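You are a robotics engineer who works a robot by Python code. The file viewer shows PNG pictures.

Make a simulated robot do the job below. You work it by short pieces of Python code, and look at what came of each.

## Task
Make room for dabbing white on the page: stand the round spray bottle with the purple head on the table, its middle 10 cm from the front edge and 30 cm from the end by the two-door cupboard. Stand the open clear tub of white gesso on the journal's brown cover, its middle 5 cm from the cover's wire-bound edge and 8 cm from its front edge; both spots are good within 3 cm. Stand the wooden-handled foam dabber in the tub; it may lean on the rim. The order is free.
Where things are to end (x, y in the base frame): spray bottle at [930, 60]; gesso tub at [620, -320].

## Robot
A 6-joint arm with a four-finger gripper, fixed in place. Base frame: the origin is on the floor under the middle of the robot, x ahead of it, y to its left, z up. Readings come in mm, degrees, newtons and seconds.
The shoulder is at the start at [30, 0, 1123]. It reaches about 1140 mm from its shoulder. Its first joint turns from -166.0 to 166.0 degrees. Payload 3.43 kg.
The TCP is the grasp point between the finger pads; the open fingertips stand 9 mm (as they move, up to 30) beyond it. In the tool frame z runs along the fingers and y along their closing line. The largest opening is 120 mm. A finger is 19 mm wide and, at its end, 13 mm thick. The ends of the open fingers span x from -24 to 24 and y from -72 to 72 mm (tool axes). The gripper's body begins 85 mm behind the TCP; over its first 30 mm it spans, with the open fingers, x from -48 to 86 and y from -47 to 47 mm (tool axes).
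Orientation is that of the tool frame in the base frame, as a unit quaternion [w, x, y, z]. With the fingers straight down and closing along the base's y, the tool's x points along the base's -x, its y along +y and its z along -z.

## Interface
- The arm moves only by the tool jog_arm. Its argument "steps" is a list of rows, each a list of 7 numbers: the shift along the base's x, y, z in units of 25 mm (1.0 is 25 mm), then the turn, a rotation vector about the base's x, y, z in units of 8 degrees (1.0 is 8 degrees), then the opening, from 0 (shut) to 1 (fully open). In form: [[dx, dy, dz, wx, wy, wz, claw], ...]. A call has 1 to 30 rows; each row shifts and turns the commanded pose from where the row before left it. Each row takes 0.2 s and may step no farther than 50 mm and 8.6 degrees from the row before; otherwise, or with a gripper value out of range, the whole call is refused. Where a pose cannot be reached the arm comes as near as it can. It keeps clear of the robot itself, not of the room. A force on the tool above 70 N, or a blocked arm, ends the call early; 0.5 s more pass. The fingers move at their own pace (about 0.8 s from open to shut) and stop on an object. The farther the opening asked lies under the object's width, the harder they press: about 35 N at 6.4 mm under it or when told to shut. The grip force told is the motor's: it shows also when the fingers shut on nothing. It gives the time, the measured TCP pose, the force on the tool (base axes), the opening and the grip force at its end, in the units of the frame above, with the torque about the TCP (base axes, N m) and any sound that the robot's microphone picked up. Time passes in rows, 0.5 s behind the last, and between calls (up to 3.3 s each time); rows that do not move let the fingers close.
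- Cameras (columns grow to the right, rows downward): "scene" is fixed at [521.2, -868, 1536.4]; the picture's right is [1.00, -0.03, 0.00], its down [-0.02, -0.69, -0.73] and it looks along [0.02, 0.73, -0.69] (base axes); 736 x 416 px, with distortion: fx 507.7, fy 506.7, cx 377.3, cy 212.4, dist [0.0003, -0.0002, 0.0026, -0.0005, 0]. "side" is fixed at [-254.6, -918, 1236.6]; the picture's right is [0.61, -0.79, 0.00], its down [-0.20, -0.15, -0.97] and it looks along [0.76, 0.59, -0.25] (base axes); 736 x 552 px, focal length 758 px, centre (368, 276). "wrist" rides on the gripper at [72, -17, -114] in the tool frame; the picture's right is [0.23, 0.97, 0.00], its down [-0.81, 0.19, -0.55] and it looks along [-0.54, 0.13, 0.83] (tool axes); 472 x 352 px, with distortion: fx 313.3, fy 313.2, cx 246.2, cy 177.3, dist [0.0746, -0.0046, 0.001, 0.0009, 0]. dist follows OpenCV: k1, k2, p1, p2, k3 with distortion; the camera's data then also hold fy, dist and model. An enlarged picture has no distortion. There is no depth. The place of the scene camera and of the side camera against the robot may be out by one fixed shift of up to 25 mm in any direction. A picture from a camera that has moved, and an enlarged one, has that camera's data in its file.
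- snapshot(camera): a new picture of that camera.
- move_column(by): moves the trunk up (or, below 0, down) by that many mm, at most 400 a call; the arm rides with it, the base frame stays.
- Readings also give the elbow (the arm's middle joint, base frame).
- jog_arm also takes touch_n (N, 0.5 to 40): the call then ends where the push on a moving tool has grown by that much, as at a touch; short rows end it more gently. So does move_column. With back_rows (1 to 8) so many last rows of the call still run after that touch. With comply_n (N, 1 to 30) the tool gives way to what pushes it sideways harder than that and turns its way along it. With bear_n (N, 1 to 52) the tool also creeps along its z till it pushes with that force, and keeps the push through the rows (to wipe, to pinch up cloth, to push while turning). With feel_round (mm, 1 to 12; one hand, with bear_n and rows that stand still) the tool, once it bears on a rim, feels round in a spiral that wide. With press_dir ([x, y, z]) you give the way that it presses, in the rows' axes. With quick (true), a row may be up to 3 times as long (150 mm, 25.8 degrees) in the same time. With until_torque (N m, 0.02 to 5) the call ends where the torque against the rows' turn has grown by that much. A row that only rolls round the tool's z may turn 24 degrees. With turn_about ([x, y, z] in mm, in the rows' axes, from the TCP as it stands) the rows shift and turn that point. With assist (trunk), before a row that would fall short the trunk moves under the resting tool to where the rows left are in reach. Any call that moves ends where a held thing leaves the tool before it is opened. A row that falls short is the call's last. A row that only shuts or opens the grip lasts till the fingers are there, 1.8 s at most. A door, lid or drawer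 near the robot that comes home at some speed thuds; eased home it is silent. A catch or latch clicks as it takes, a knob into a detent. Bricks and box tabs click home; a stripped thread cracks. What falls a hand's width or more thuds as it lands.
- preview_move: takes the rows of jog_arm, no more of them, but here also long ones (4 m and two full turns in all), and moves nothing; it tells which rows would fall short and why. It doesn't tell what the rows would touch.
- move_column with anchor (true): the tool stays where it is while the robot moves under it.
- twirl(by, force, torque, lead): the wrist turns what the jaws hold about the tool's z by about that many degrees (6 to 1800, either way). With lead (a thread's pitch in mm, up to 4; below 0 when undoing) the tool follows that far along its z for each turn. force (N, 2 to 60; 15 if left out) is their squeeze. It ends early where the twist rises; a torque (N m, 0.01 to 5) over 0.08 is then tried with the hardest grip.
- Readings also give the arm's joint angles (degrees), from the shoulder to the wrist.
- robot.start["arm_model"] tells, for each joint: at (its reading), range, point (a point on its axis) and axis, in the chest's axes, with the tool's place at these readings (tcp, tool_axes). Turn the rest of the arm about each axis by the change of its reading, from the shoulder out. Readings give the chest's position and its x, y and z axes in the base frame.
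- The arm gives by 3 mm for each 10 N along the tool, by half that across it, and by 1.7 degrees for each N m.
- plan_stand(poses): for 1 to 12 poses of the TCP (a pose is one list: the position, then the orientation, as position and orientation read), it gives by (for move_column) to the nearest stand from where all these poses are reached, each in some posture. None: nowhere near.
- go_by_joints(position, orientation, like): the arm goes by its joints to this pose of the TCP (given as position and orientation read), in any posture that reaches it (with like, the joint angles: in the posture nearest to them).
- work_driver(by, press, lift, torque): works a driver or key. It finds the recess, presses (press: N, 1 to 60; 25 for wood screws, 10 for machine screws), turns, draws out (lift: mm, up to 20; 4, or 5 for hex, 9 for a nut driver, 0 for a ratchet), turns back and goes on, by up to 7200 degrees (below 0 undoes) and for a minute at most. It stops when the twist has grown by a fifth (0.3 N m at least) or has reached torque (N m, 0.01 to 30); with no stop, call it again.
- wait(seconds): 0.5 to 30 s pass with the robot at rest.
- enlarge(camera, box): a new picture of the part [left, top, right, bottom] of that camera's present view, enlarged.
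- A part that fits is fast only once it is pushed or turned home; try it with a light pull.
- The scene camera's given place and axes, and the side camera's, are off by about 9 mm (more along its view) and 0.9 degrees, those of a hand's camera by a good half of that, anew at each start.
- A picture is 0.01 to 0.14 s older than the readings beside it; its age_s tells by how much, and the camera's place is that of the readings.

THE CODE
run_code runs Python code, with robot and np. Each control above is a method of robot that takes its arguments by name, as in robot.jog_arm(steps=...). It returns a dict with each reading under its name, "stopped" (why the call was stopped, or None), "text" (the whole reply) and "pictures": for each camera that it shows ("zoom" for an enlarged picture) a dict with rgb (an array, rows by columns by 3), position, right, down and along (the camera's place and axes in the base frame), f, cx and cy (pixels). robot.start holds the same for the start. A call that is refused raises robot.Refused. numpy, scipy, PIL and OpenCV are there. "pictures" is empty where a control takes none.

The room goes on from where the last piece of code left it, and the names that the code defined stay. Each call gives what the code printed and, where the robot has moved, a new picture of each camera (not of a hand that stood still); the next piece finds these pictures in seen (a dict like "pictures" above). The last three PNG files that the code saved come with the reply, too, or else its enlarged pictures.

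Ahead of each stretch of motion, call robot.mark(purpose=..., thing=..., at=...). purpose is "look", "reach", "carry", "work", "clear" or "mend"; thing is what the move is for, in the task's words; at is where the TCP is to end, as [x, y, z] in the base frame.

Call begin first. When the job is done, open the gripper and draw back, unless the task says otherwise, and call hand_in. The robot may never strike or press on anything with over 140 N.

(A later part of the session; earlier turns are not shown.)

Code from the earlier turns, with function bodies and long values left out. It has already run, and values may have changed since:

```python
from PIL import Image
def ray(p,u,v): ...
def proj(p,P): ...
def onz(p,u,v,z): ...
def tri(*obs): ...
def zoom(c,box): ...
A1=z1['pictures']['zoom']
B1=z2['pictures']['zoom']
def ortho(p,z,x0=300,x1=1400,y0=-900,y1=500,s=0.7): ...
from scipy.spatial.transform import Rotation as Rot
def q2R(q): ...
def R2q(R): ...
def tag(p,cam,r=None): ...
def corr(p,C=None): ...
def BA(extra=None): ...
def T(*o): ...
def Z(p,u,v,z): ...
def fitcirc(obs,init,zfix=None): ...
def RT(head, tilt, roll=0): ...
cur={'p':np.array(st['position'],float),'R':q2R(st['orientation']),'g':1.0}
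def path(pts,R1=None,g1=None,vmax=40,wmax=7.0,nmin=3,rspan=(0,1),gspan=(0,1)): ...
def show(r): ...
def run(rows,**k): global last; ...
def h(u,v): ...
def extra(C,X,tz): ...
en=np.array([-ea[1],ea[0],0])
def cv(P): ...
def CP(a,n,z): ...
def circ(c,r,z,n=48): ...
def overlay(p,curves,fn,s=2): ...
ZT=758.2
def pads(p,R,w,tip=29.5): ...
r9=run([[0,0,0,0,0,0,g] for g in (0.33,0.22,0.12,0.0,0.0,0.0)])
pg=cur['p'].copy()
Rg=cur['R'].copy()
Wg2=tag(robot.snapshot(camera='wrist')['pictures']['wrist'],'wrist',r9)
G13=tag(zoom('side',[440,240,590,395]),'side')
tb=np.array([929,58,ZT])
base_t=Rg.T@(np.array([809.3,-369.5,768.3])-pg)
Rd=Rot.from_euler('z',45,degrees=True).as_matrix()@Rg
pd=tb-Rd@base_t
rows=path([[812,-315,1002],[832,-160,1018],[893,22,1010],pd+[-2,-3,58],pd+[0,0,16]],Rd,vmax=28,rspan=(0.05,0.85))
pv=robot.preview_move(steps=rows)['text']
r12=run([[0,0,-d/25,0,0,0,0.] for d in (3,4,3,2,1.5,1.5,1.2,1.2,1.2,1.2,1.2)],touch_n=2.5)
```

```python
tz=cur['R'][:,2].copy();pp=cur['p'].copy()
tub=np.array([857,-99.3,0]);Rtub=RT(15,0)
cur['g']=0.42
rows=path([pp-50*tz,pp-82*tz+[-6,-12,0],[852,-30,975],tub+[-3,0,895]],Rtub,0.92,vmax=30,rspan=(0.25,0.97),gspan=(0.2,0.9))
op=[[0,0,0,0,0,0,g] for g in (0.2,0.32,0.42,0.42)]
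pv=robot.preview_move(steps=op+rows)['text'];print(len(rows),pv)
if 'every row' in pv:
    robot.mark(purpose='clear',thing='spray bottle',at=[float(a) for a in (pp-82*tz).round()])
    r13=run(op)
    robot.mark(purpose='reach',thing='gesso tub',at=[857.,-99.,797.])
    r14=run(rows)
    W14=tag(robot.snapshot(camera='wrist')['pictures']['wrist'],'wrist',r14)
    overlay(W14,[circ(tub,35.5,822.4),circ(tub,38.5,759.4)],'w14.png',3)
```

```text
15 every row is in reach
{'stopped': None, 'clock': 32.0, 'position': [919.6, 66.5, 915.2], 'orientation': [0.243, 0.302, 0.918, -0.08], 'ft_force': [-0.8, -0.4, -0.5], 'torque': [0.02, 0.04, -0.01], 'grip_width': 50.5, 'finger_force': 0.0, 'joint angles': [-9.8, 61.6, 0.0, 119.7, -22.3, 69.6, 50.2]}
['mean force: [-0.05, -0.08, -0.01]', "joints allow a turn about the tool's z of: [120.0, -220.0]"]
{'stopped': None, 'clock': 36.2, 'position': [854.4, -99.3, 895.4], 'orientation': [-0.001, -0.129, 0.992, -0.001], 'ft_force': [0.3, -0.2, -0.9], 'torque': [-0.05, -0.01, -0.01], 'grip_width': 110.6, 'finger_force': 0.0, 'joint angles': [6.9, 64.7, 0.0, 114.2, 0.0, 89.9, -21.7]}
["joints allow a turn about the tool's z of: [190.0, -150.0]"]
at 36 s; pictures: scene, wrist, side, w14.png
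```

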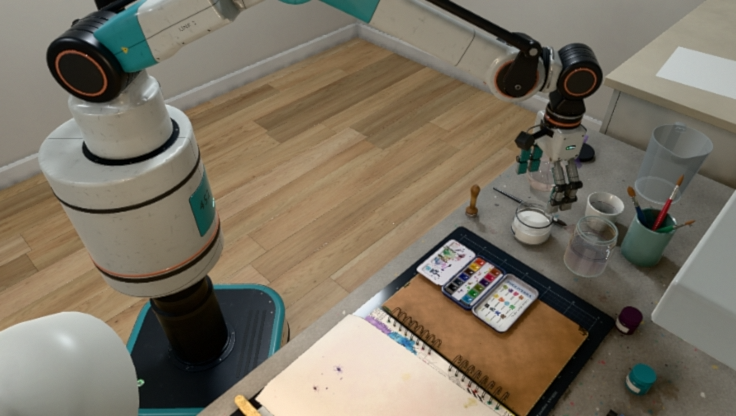

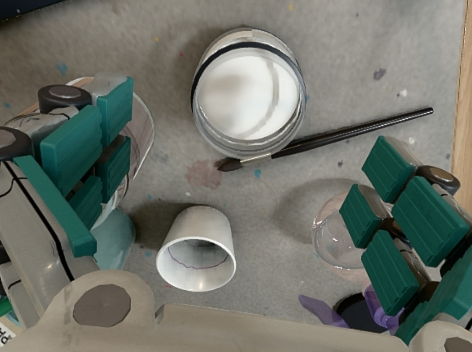

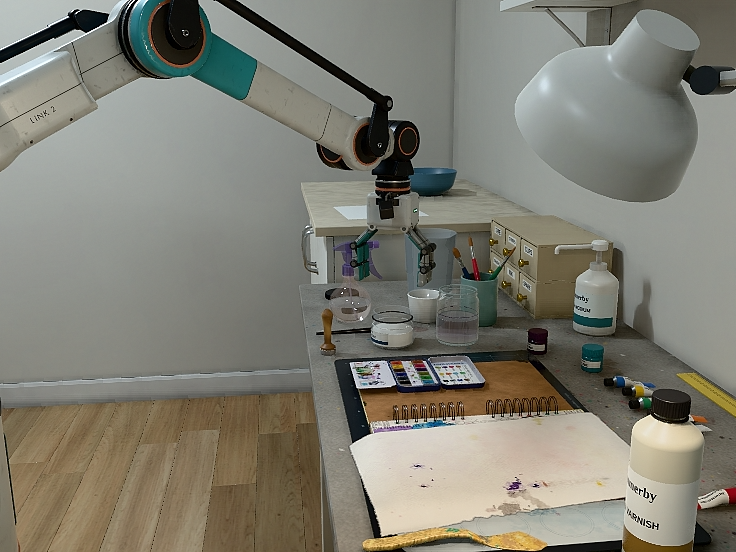

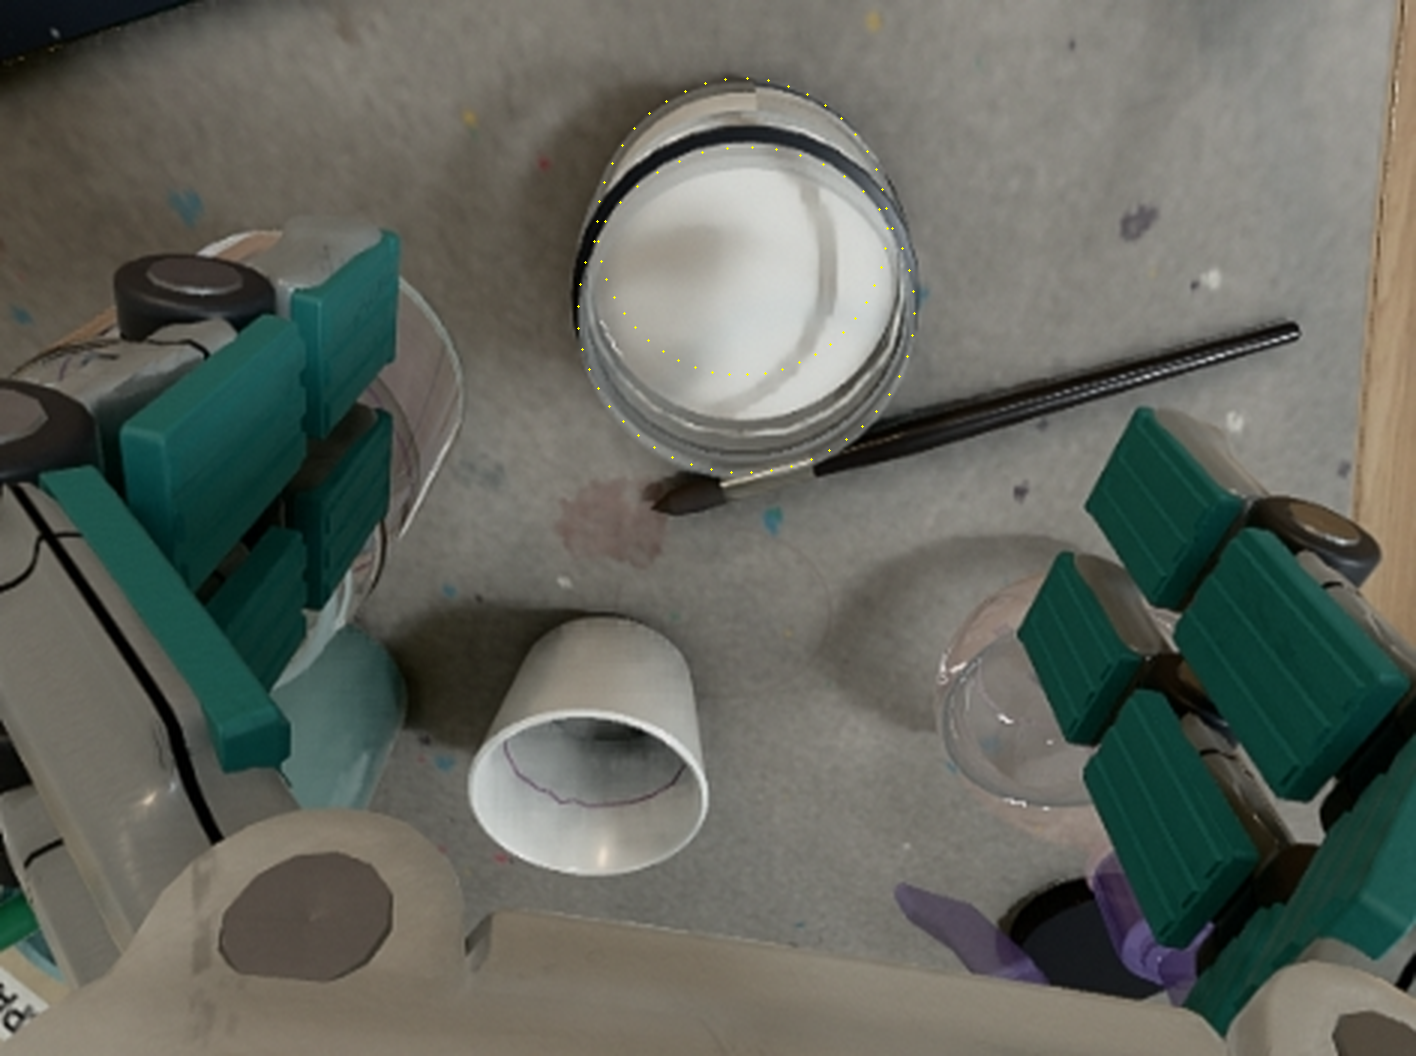

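```python
jr,_=fitcirc([(A1,[(418,125),(455,106),(496,138),(460,163)]),(B1,[(364,130),(415,118),(467,131),(415,146)])],[950,-184,855,35]);print(jr,_)
gt=tub+[0,0,799]
cl=min(np.linalg.norm((gt+Rtub@[x,-69,0])[:2]-jr[:2]) for x in (-27,0))-jr[3]-4;print('clearance',cl)
if cl>8:
    r15=run(path([tub+[0,0,860],gt],Rtub,0.82,vmax=20,gspan=(0,0.3)))
    if r15['stopped'] is None and np.linalg.norm(r15['ft_force'])<3:
        r16=run([[0,0,0,0,0,0,g] for g in (0.75,0.69,0.63,0.55,0.55,0.55)])
G15=tag(zoom('side',[320,250,480,375]),'side');G16=tag(zoom('scene',[460,130,630,280]),'scene')
```

```text
[ 943.6 -190.9  856.8   38.3] 3.2
clearance 10.992749614472473
{'stopped': None, 'clock': 38.0, 'position': [857.1, -99.2, 798.5], 'orientation': [0.002, -0.128, 0.992, 0.003], 'ft_force': [-0.6, -0.2, 0.1], 'torque': [0.02, 0.0, 0.01], 'grip_width': 98.7, 'finger_force': 0.1, 'joint angles': [7.0, 73.2, 0.0, 120.9, 0.5, 89.6, -21.8]}
["joints allow a turn about the tool's z of: [190.0, -150.0]"]
{'stopped': None, 'clock': 40.2, 'position': [856.7, -99.8, 798.2], 'orientation': [-0.001, -0.134, 0.991, 0.003], 'ft_force': [-0.2, 0.1, -1.0], 'torque': [0.0, -0.02, 0.02], 'grip_width': 77.4, 'finger_force': 33.4, 'joint angles': [7.0, 73.4, 0.0, 120.6, 0.4, 89.9, -22.4]}
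['mean force: [-0.09, -0.06, 0.1]', "joints allow a turn about the tool's z of: [190.0, -150.0]"]
at 40 s; pictures: scene, wrist, side, 147_zoom.png, 148_zoom.png
```

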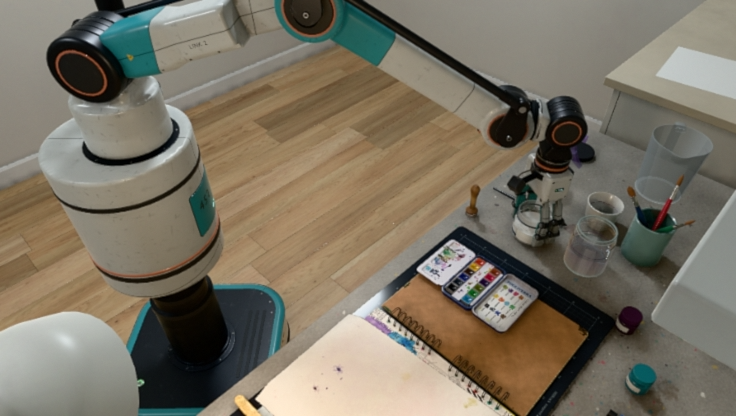

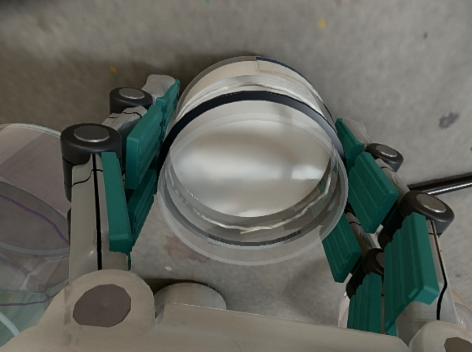

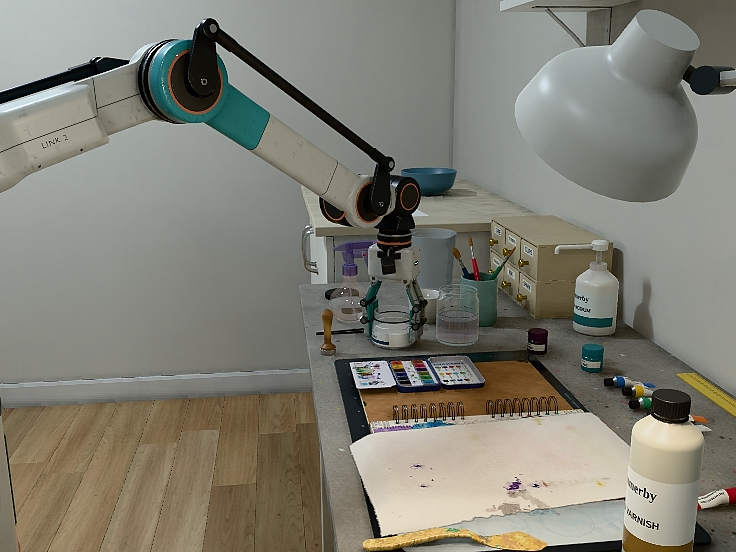

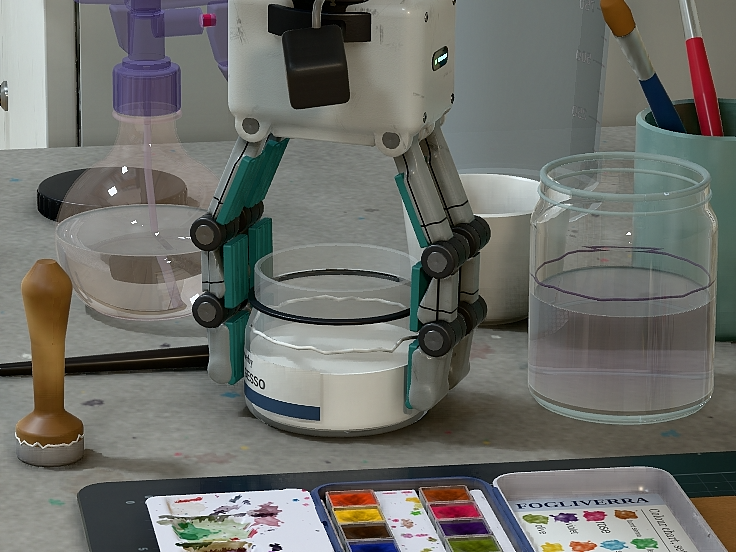

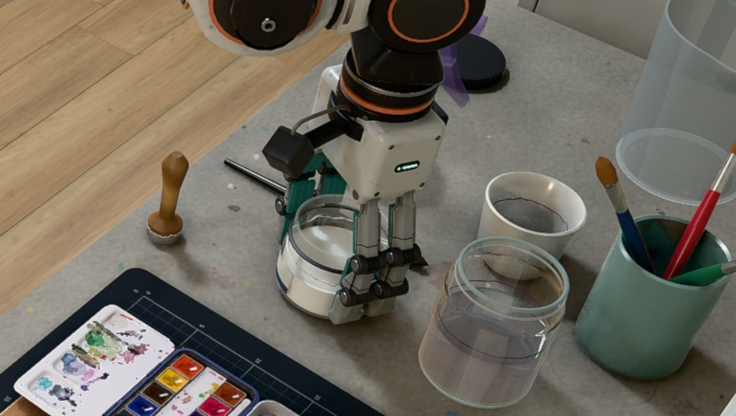

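```python
pg=cur['p'].copy();Rg=cur['R'].copy()
Rd=Rot.from_euler('z',29.6,degrees=True).as_matrix()@Rg
pd=CP(80,53.8,pg[2]+10.1);print(pd)
robot.mark(purpose='carry',thing='gesso tub',at=[float(a) for a in pd.round()])
r17=run(path([pg+[0,0,22]],vmax=8)+[[0,0,0,0,0,0,0.55]]*2)
if r17['stopped'] is None and r17['grip_width']>75 and r17['mean force'][2]<-0.7:
    rows=path([pg+[-25,-20,52],[720,-225,862],pd+[6,6,50],pd+[0,0,32]],Rd,vmax=24,rspan=(0.05,0.85))
    pv=robot.preview_move(steps=rows)['text'];print(len(rows),pv)
    if 'every row' in pv: r18=run(rows)
W15=tag(robot.snapshot(camera='wrist')['pictures']['wrist'],'wrist',last)
G15=tag(zoom('side',[340,320,490,440]),'side');G16=tag(zoom('scene',[360,240,510,370]),'scene')
overlay(W15,[circ(cur['p'],35.5,cur['p'][2]+24.2),circ(cur['p'],38.5,cur['p'][2]-38.8)],'w15.png',3)
Image.fromarray(G15['rgb']).save('g15.png');Image.fromarray(G16['rgb']).save('g16.png')
print(cv(cur['p']))
```

```text
[ 628.411 -311.326  808.3  ]
{'stopped': None, 'clock': 41.5, 'position': [856.4, -99.9, 821.2], 'orientation': [-0.001, -0.134, 0.991, 0.003], 'ft_force': [0.5, 0.0, -1.7], 'torque': [-0.01, -0.03, 0.0], 'grip_width': 77.4, 'finger_force': 33.6, 'joint angles': [7.0, 71.3, 0.0, 119.3, 0.4, 89.9, -22.3]}
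['mean force: [0.15, -0.01, -1.39]', "joints allow a turn about the tool's z of: [190.0, -150.0]"]
17 every row is in reach
{'stopped': None, 'clock': 46.0, 'position': [631.1, -310.1, 839.8], 'orientation': [-0.002, -0.378, 0.926, 0.005], 'ft_force': [-0.2, -0.9, -1.9], 'torque': [-0.02, 0.04, 0.02], 'grip_width': 77.4, 'finger_force': 33.3, 'joint angles': [27.5, 51.9, 0.0, 140.0, 0.3, 90.4, -71.9]}
["joints allow a turn about the tool's z of: [240.0, -100.0]"]
[81.  56.6 70.9]
at 46 s; pictures: scene, wrist, side, w15.png, g15.png, g16.png
```

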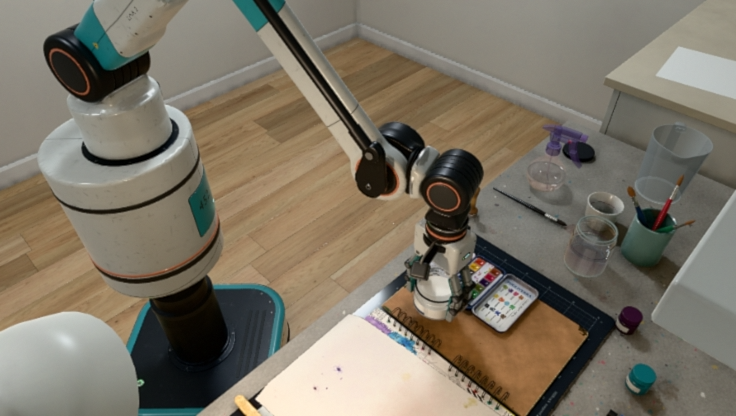

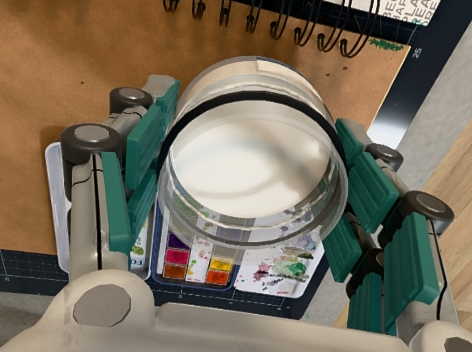

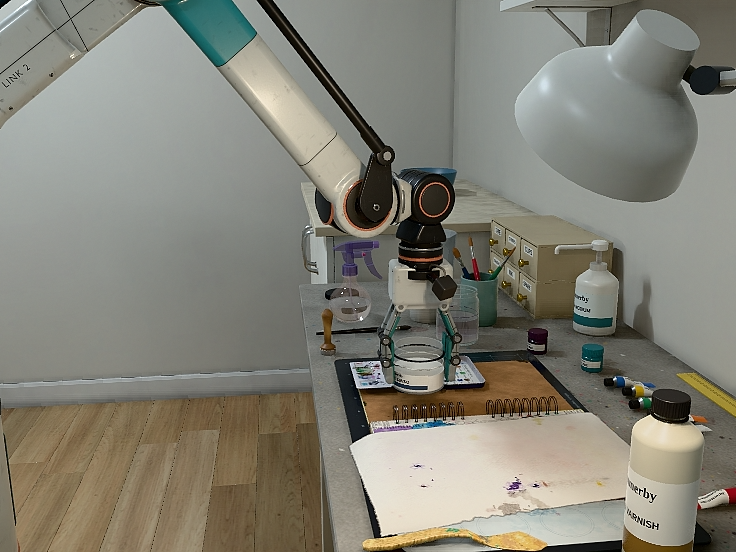

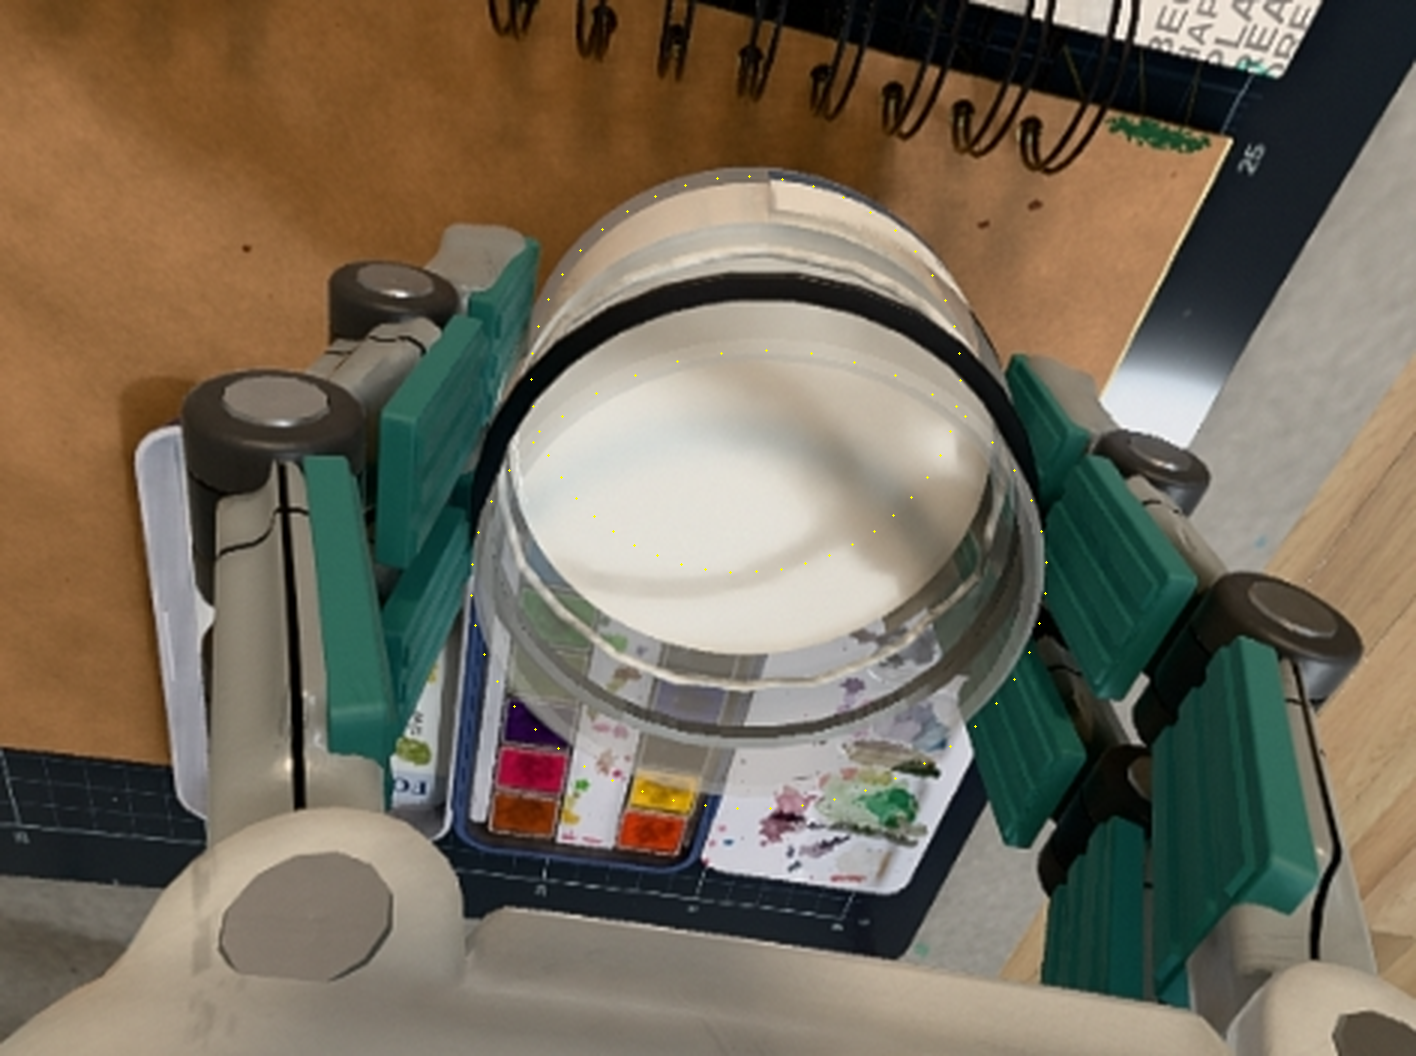

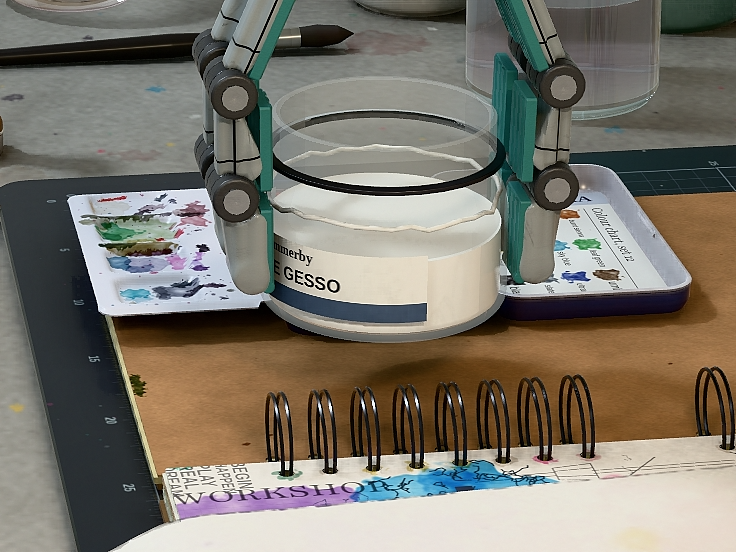

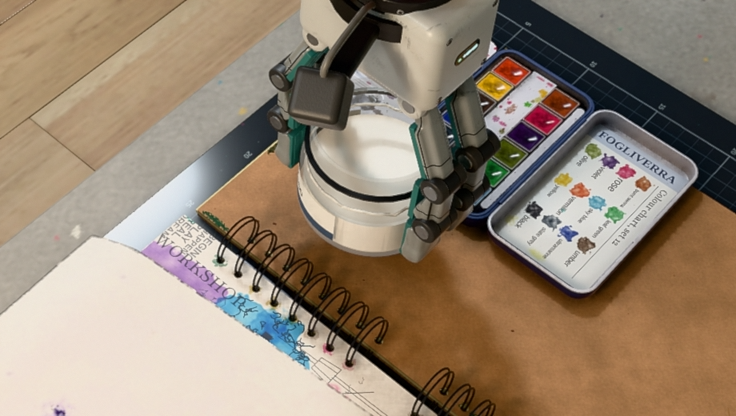

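```python
cc=cv(Z(W15,1230/3-.33,138/3-.33,768.3));hh=cv(Z(W15,820/3-.33,77/3-.33,768.3));print(cc,hh)
sh=(53.8+1.2+np.clip(hh[1]-5.7,-2,2))-cv(cur['p'])[1];print('shift',sh)
dz=(2,4,5,5,5,4,3,2,1.5,1.2,1.2,1.2,1.2)
rows=[[*(map(float,(en*sh/3/25)[:2]) if i<3 else (0,0)),-d/25,0,0,0,0.55] for i,d in enumerate(dz)]
r19=run(rows,touch_n=2.5);print(cv(cur['p']))
G15=tag(zoom('side',[340,320,490,440]),'side');G16=tag(zoom('scene',[360,240,510,370]),'scene')
```

```text
[ 1.   0.8 -0.6] [78.1  6.9 -0.6]
shift -0.3999999999999986
{'stopped': "stopped in row 10: the force on the tool changed by as much as was asked; the commanded pose now lies on the row's line, as far along as the tool got", 'clock': 48.5, 'position': [628.6, -311.3, 809.3], 'orientation': [-0.001, -0.378, 0.926, 0.005], 'ft_force': [0.0, 0.3, -0.4], 'torque': [-0.02, 0.0, -0.01], 'grip_width': 77.4, 'finger_force': 32.9, 'joint angles': [27.6, 55.1, 0.0, 142.7, 0.3, 90.4, -72.0]}
["joints allow a turn about the tool's z of: [240.0, -100.0]", "stopped in row 10: the force on the tool changed by as much as was asked; the commanded pose now lies on the row's line, as far along as the tool got"]
[80.1 54.  40.4]
at 49 s; pictures: scene, wrist, side, 158_zoom.png, 159_zoom.png
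```

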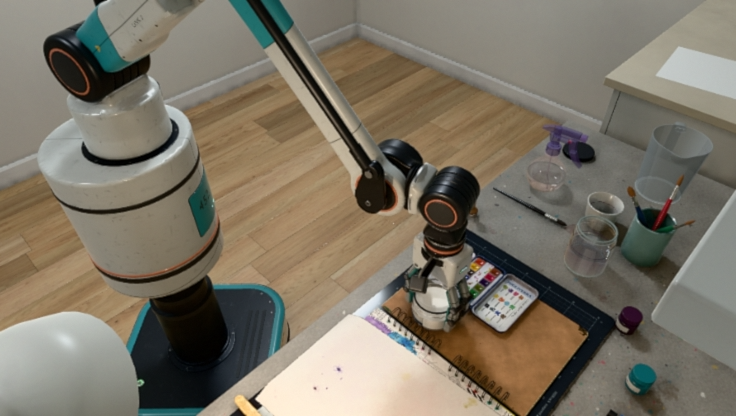

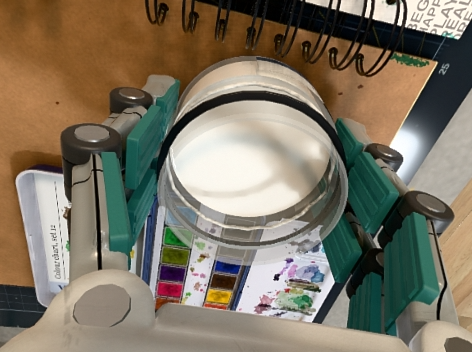

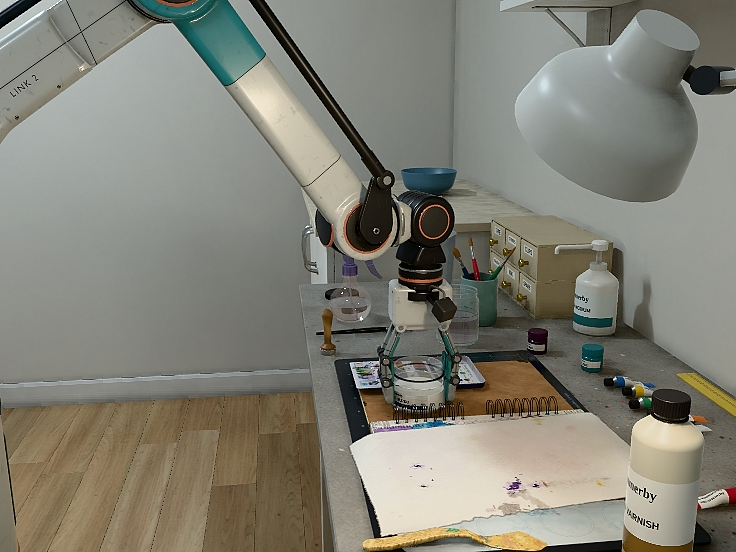

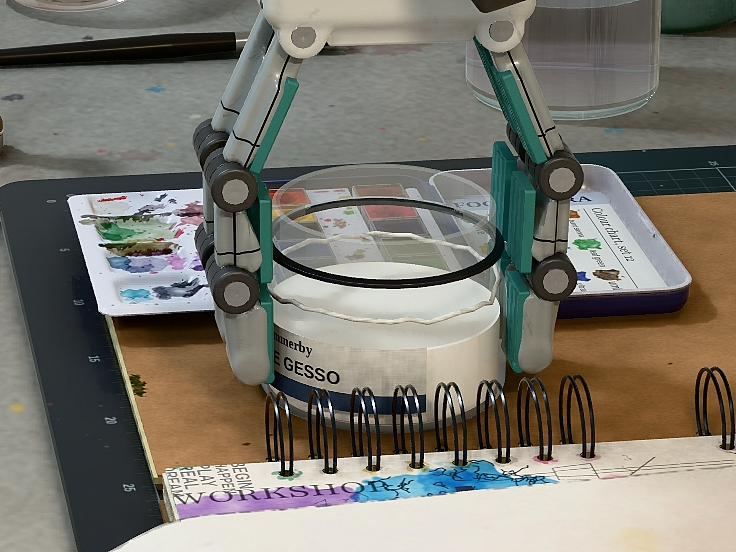

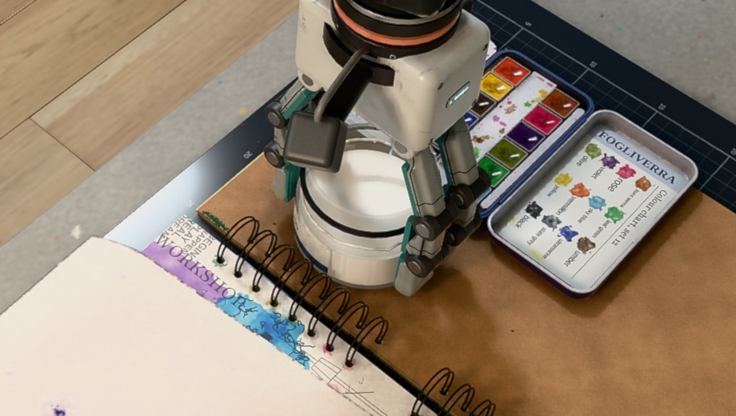

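```python
pp=cur['p'].copy();ptub=pp.copy();Rdb=RT(44.5,0)
dab=np.array([740,-38.8,0]);gd=dab+[0,0,842.2-19.5+29]-14.5*Rdb[:,0]
cur['g']=0.83
rows=path([pp+[0,0,50],pp+[6,16,92],[690,-160,922],gd+[-4,-14,68],gd+[0,0,48]],Rdb,0.42,vmax=34,gspan=(0.35,0.85))
op=[[0,0,0,0,0,0,g] for g in (0.68,0.77,0.83,0.83)]
pv=robot.preview_move(steps=op+rows)['text'];print(len(rows),pv)
if 'every row' in pv:
    robot.mark(purpose='clear',thing='gesso tub',at=[float(a) for a in (pp+[6,16,92]).round()])
    r20=run(op)
    robot.mark(purpose='reach',thing='foam dabber',at=[float(a) for a in gd.round()])
    r21=run(rows)
    W16=tag(zoom('wrist',[170,0,360,140]),'wrist',r21)
    overlay(W16,[circ(dab,10,832),circ(dab,13.5,759),circ(dab,3.5,842.2,12)],'w16.png',2)
    G15=tag(zoom('side',[340,320,490,440]),'side');G16=tag(zoom('scene',[360,240,510,370]),'scene')
    Image.fromarray(G15['rgb']).save('g15.png');Image.fromarray(G16['rgb']).save('g16.png')
```

```text
15 every row is in reach
{'stopped': None, 'clock': 50.1, 'position': [629.1, -311.6, 809.2], 'orientation': [0.001, -0.378, 0.926, 0.002], 'ft_force': [0.0, -0.1, -0.5], 'torque': [-0.02, 0.01, 0.02], 'grip_width': 99.2, 'finger_force': 0.0, 'joint angles': [27.6, 55.0, 0.0, 142.9, 0.2, 89.9, -72.0]}
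['mean force: [-0.2, 0.13, -0.1]', "joints allow a turn about the tool's z of: [240.0, -100.0]"]
{'stopped': None, 'clock': 54.2, 'position': [751.0, -28.0, 898.6], 'orientation': [0.003, -0.38, 0.925, -0.005], 'ft_force': [-1.7, -0.1, 0.6], 'torque': [0.02, -0.03, 0.01], 'grip_width': 50.3, 'finger_force': 0.1, 'joint angles': [2.3, 50.0, 0.0, 129.6, -0.3, 89.3, -46.9]}
["joints allow a turn about the tool's z of: [220.0, -120.0]"]
at 54 s; pictures: scene, wrist, side, w16.png, g15.png, g16.png
```

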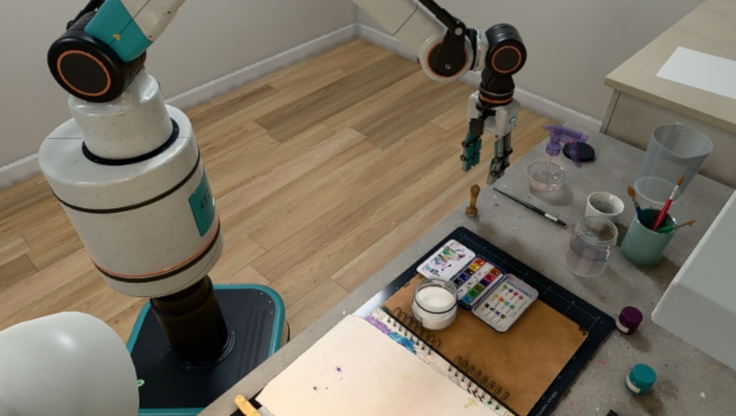

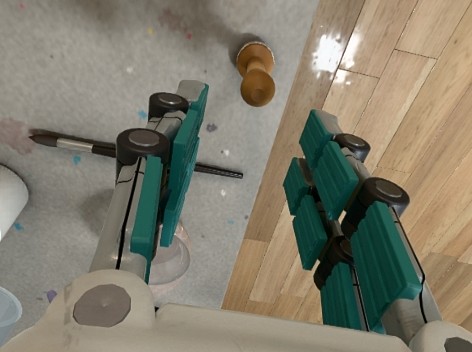

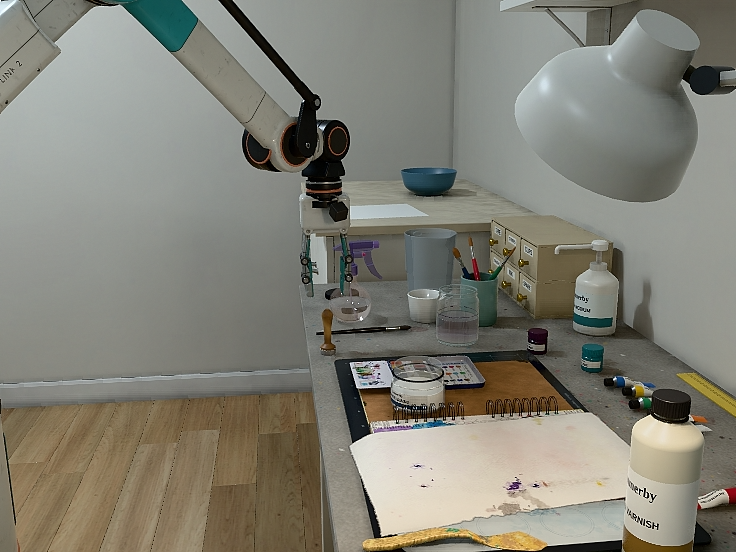

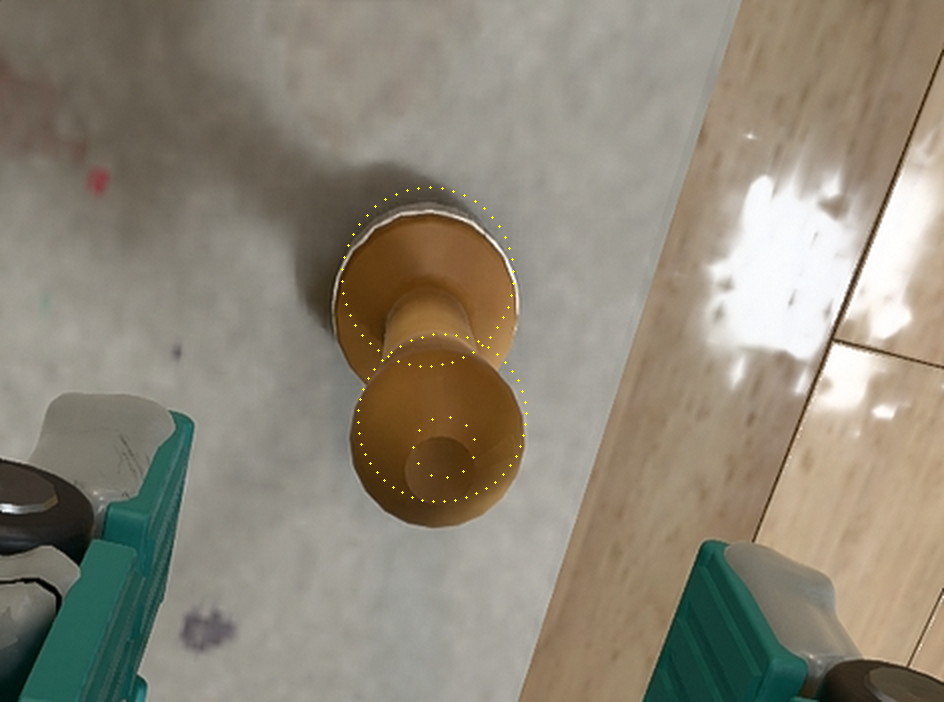

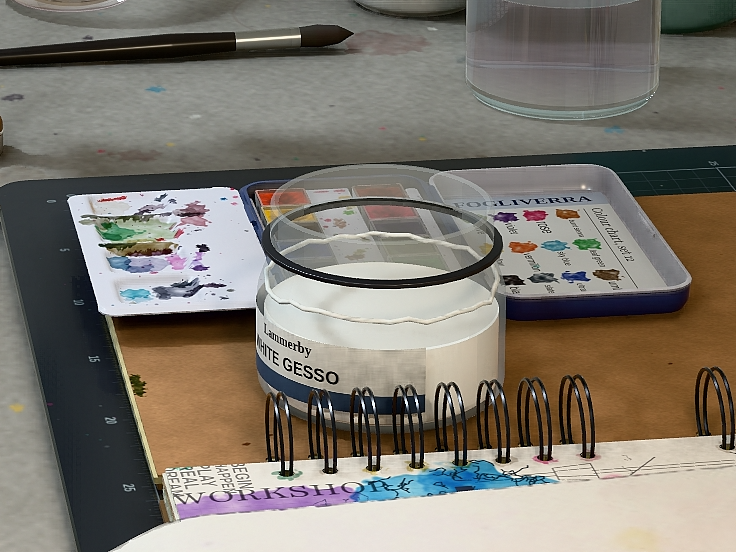

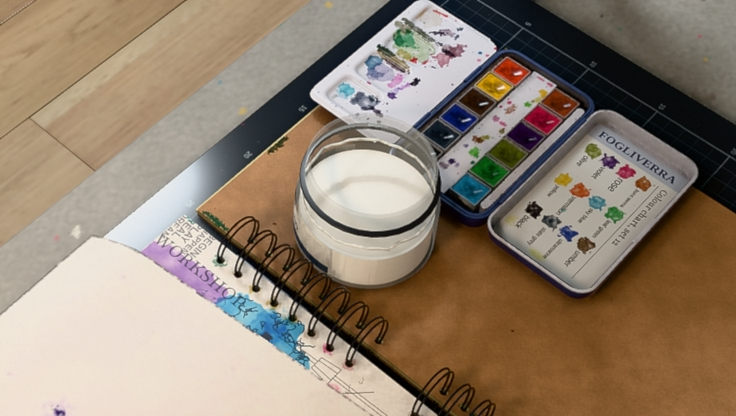

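```python
d2=Z(W16,*h(440,468),842.2);print(d2)
dab=np.array([*(0.75*d2[:2]+0.25*dab[:2]),0]);gd=dab+[0,0,842.2-19.5+29]-14.5*Rdb[:,0]
r22=run(path([gd],None,0.33,vmax=14))
r23=run([[0,0,0,0,0,0,g] for g in (0.26,0.2,0.16,0.11,0.11,0.11)])
W17=tag(robot.snapshot(camera='wrist')['pictures']['wrist'],'wrist',r23)
G17=tag(zoom('side',[280,275,390,365]),'side');G18=tag(zoom('scene',[430,150,530,230]),'scene')
```

```text
[741.6 -37.  842.2]
{'stopped': None, 'clock': 55.7, 'position': [750.7, -28.4, 852.4], 'orientation': [0.001, -0.38, 0.925, -0.005], 'ft_force': [0.9, -0.2, 0.0], 'torque': [-0.02, -0.01, 0.0], 'grip_width': 39.4, 'finger_force': 0.0, 'joint angles': [2.2, 54.5, 0.0, 133.8, -0.4, 89.5, -46.9]}
["joints allow a turn about the tool's z of: [220.0, -120.0]"]
{'stopped': None, 'clock': 57.9, 'position': [750.8, -28.4, 852.5], 'orientation': [0.001, -0.38, 0.925, -0.001], 'ft_force': [-0.3, 0.3, -1.2], 'torque': [0.01, 0.0, -0.04], 'grip_width': 20.2, 'finger_force': 34.8, 'joint angles': [2.3, 54.6, 0.0, 133.6, 0.0, 89.7, -47.0]}
['mean force: [-0.04, 0.26, 0.01]', "joints allow a turn about the tool's z of: [220.0, -120.0]"]
at 58 s; pictures: scene, wrist, side, 171_zoom.png, 172_zoom.png
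```

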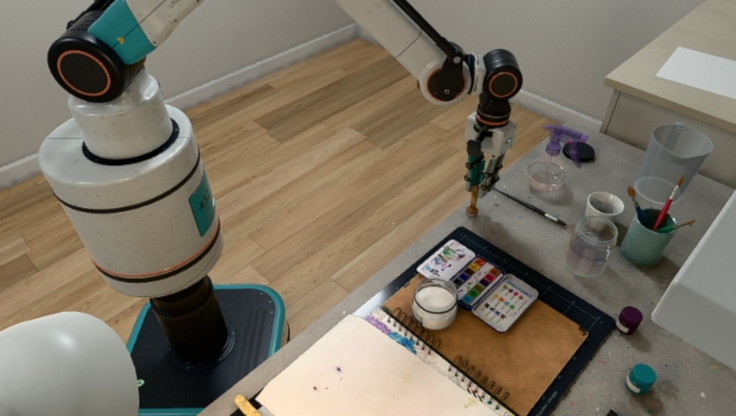

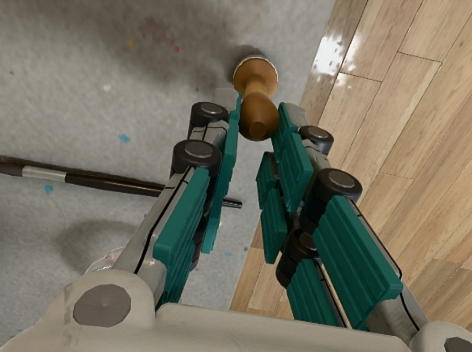

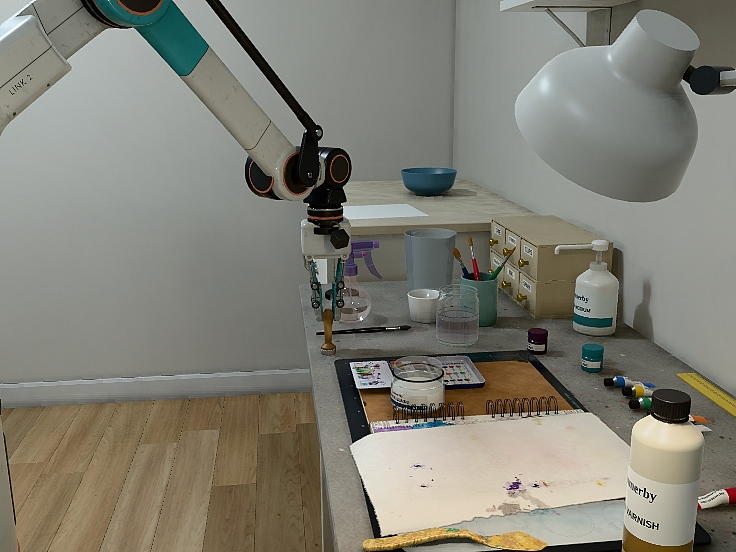

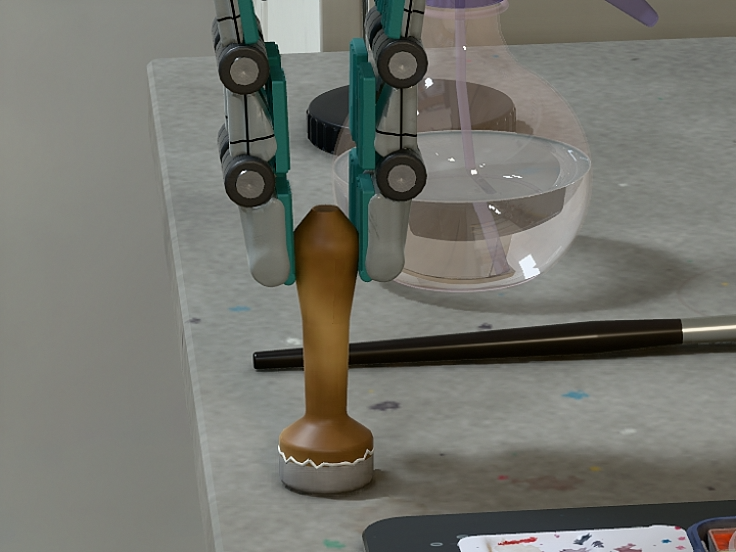

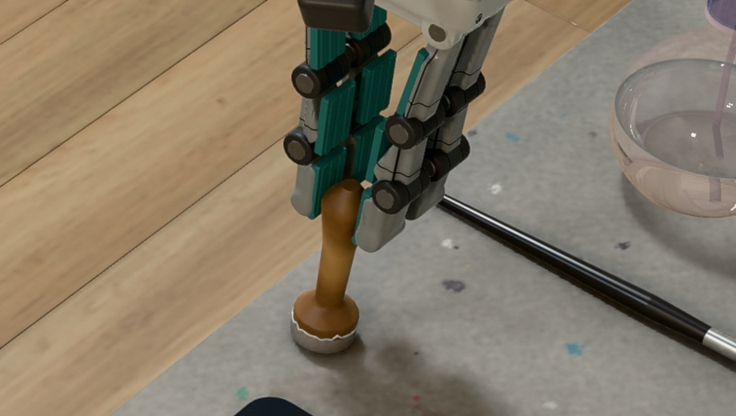

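```python
tf,e=fitcirc([(G15,[(265,243),(385,200),(499,243),(385,282),(310,272),(460,271)]),(G16,[(303,183),(370,236),(438,190),(325,221),(415,224)])],[628,-311,820,37]);print(tf,e,cv(tf[:3]))
tc=np.array([tf[0],tf[1],0]) if np.linalg.norm(tf[:2]-ptub[:2])<5 else np.array([ptub[0],ptub[1],0])
pg=cur['p'].copy();off=pg-dab;off[2]=0
pd=tc+off+[0,0,pg[2]+13.5];print(pd)
rows=path([pg+[0,-2,35],pg+[-18,-48,88],pd+[22,52,100],pd+[2,5,90],pd+[0,0,72]],None,vmax=26)
pv=robot.preview_move(steps=rows)['text'];print(len(rows),pv)
robot.mark(purpose='carry',thing='foam dabber',at=[float(a) for a in pd.round()])
r24=run(rows)
G17=tag(zoom('side',[340,280,500,430]),'side');G18=tag(zoom('scene',[360,210,510,350]),'scene')
```

```text
[ 627.7 -313.   821.5   37.4] 2.5 [80.7 52.1 52.6]
[ 637.3  -303.95  866.  ]
17 every row is in reach
{'stopped': None, 'clock': 62.4, 'position': [638.0, -303.3, 938.2], 'orientation': [0.004, -0.38, 0.925, -0.002], 'ft_force': [-0.7, -0.2, -0.4], 'torque': [-0.02, 0.0, -0.01], 'grip_width': 20.2, 'finger_force': 34.8, 'joint angles': [26.7, 42.2, 0.0, 130.0, 0.2, 89.4, -71.4]}
["joints allow a turn about the tool's z of: [240.0, -100.0]"]
at 62 s; pictures: scene, wrist, side, 176_zoom.png, 177_zoom.png
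```

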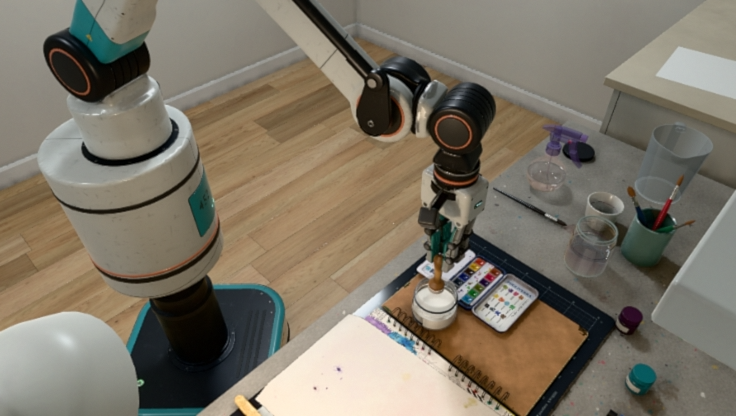

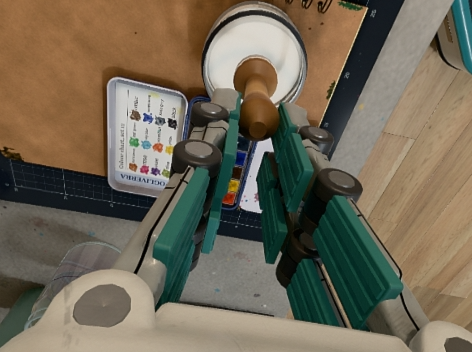

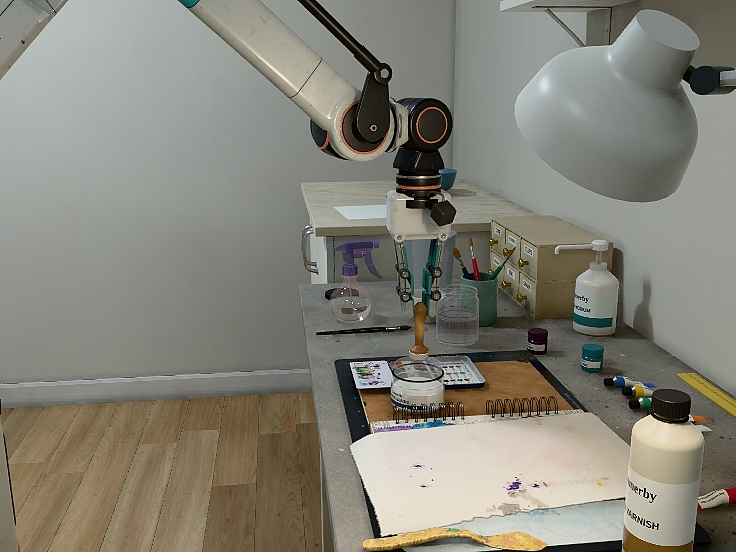

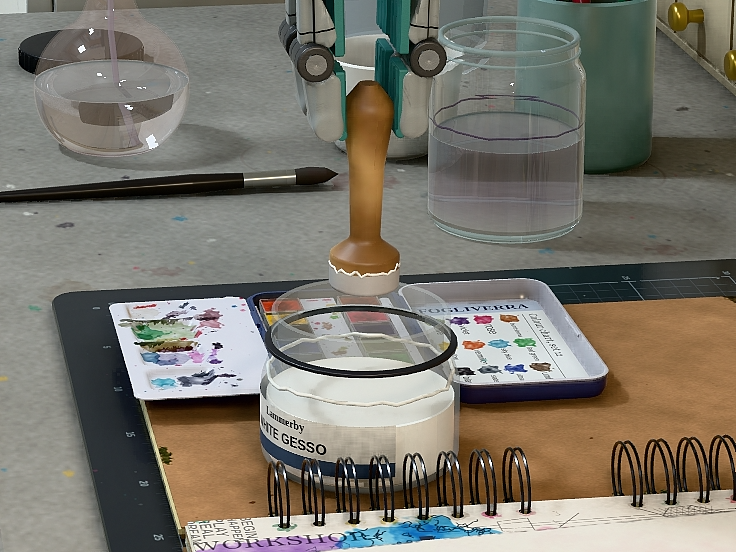

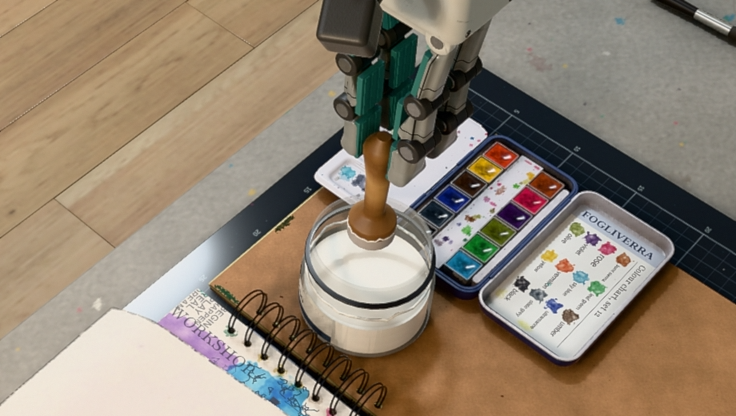

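```python
dz=[3]+[5]*7+[4]+[3.3]*7+[2.5,2]+[1.2]*6
r25=run([[0,0,-d/25,0,0,0,0.11] for d in dz],touch_n=2.2)
G17=tag(zoom('side',[340,300,500,430]),'side');G18=tag(zoom('scene',[360,230,510,350]),'scene')
```

```text
{'stopped': "stopped in row 21: the force on the tool changed by as much as was asked; the commanded pose now lies on the row's line, as far along as the tool got", 'clock': 67.2, 'position': [637.3, -303.8, 867.3], 'orientation': [0.004, -0.38, 0.925, -0.001], 'ft_force': [0.2, 0.6, 0.2], 'torque': [0.01, 0.01, -0.03], 'grip_width': 20.2, 'finger_force': 35.3, 'joint angles': [26.7, 49.0, 0.0, 137.4, 0.2, 89.4, -71.4]}
["joints allow a turn about the tool's z of: [240.0, -100.0]", "stopped in row 21: the force on the tool changed by as much as was asked; the commanded pose now lies on the row's line, as far along as the tool got"]
at 67 s; pictures: scene, wrist, side, 180_zoom.png, 181_zoom.png
```

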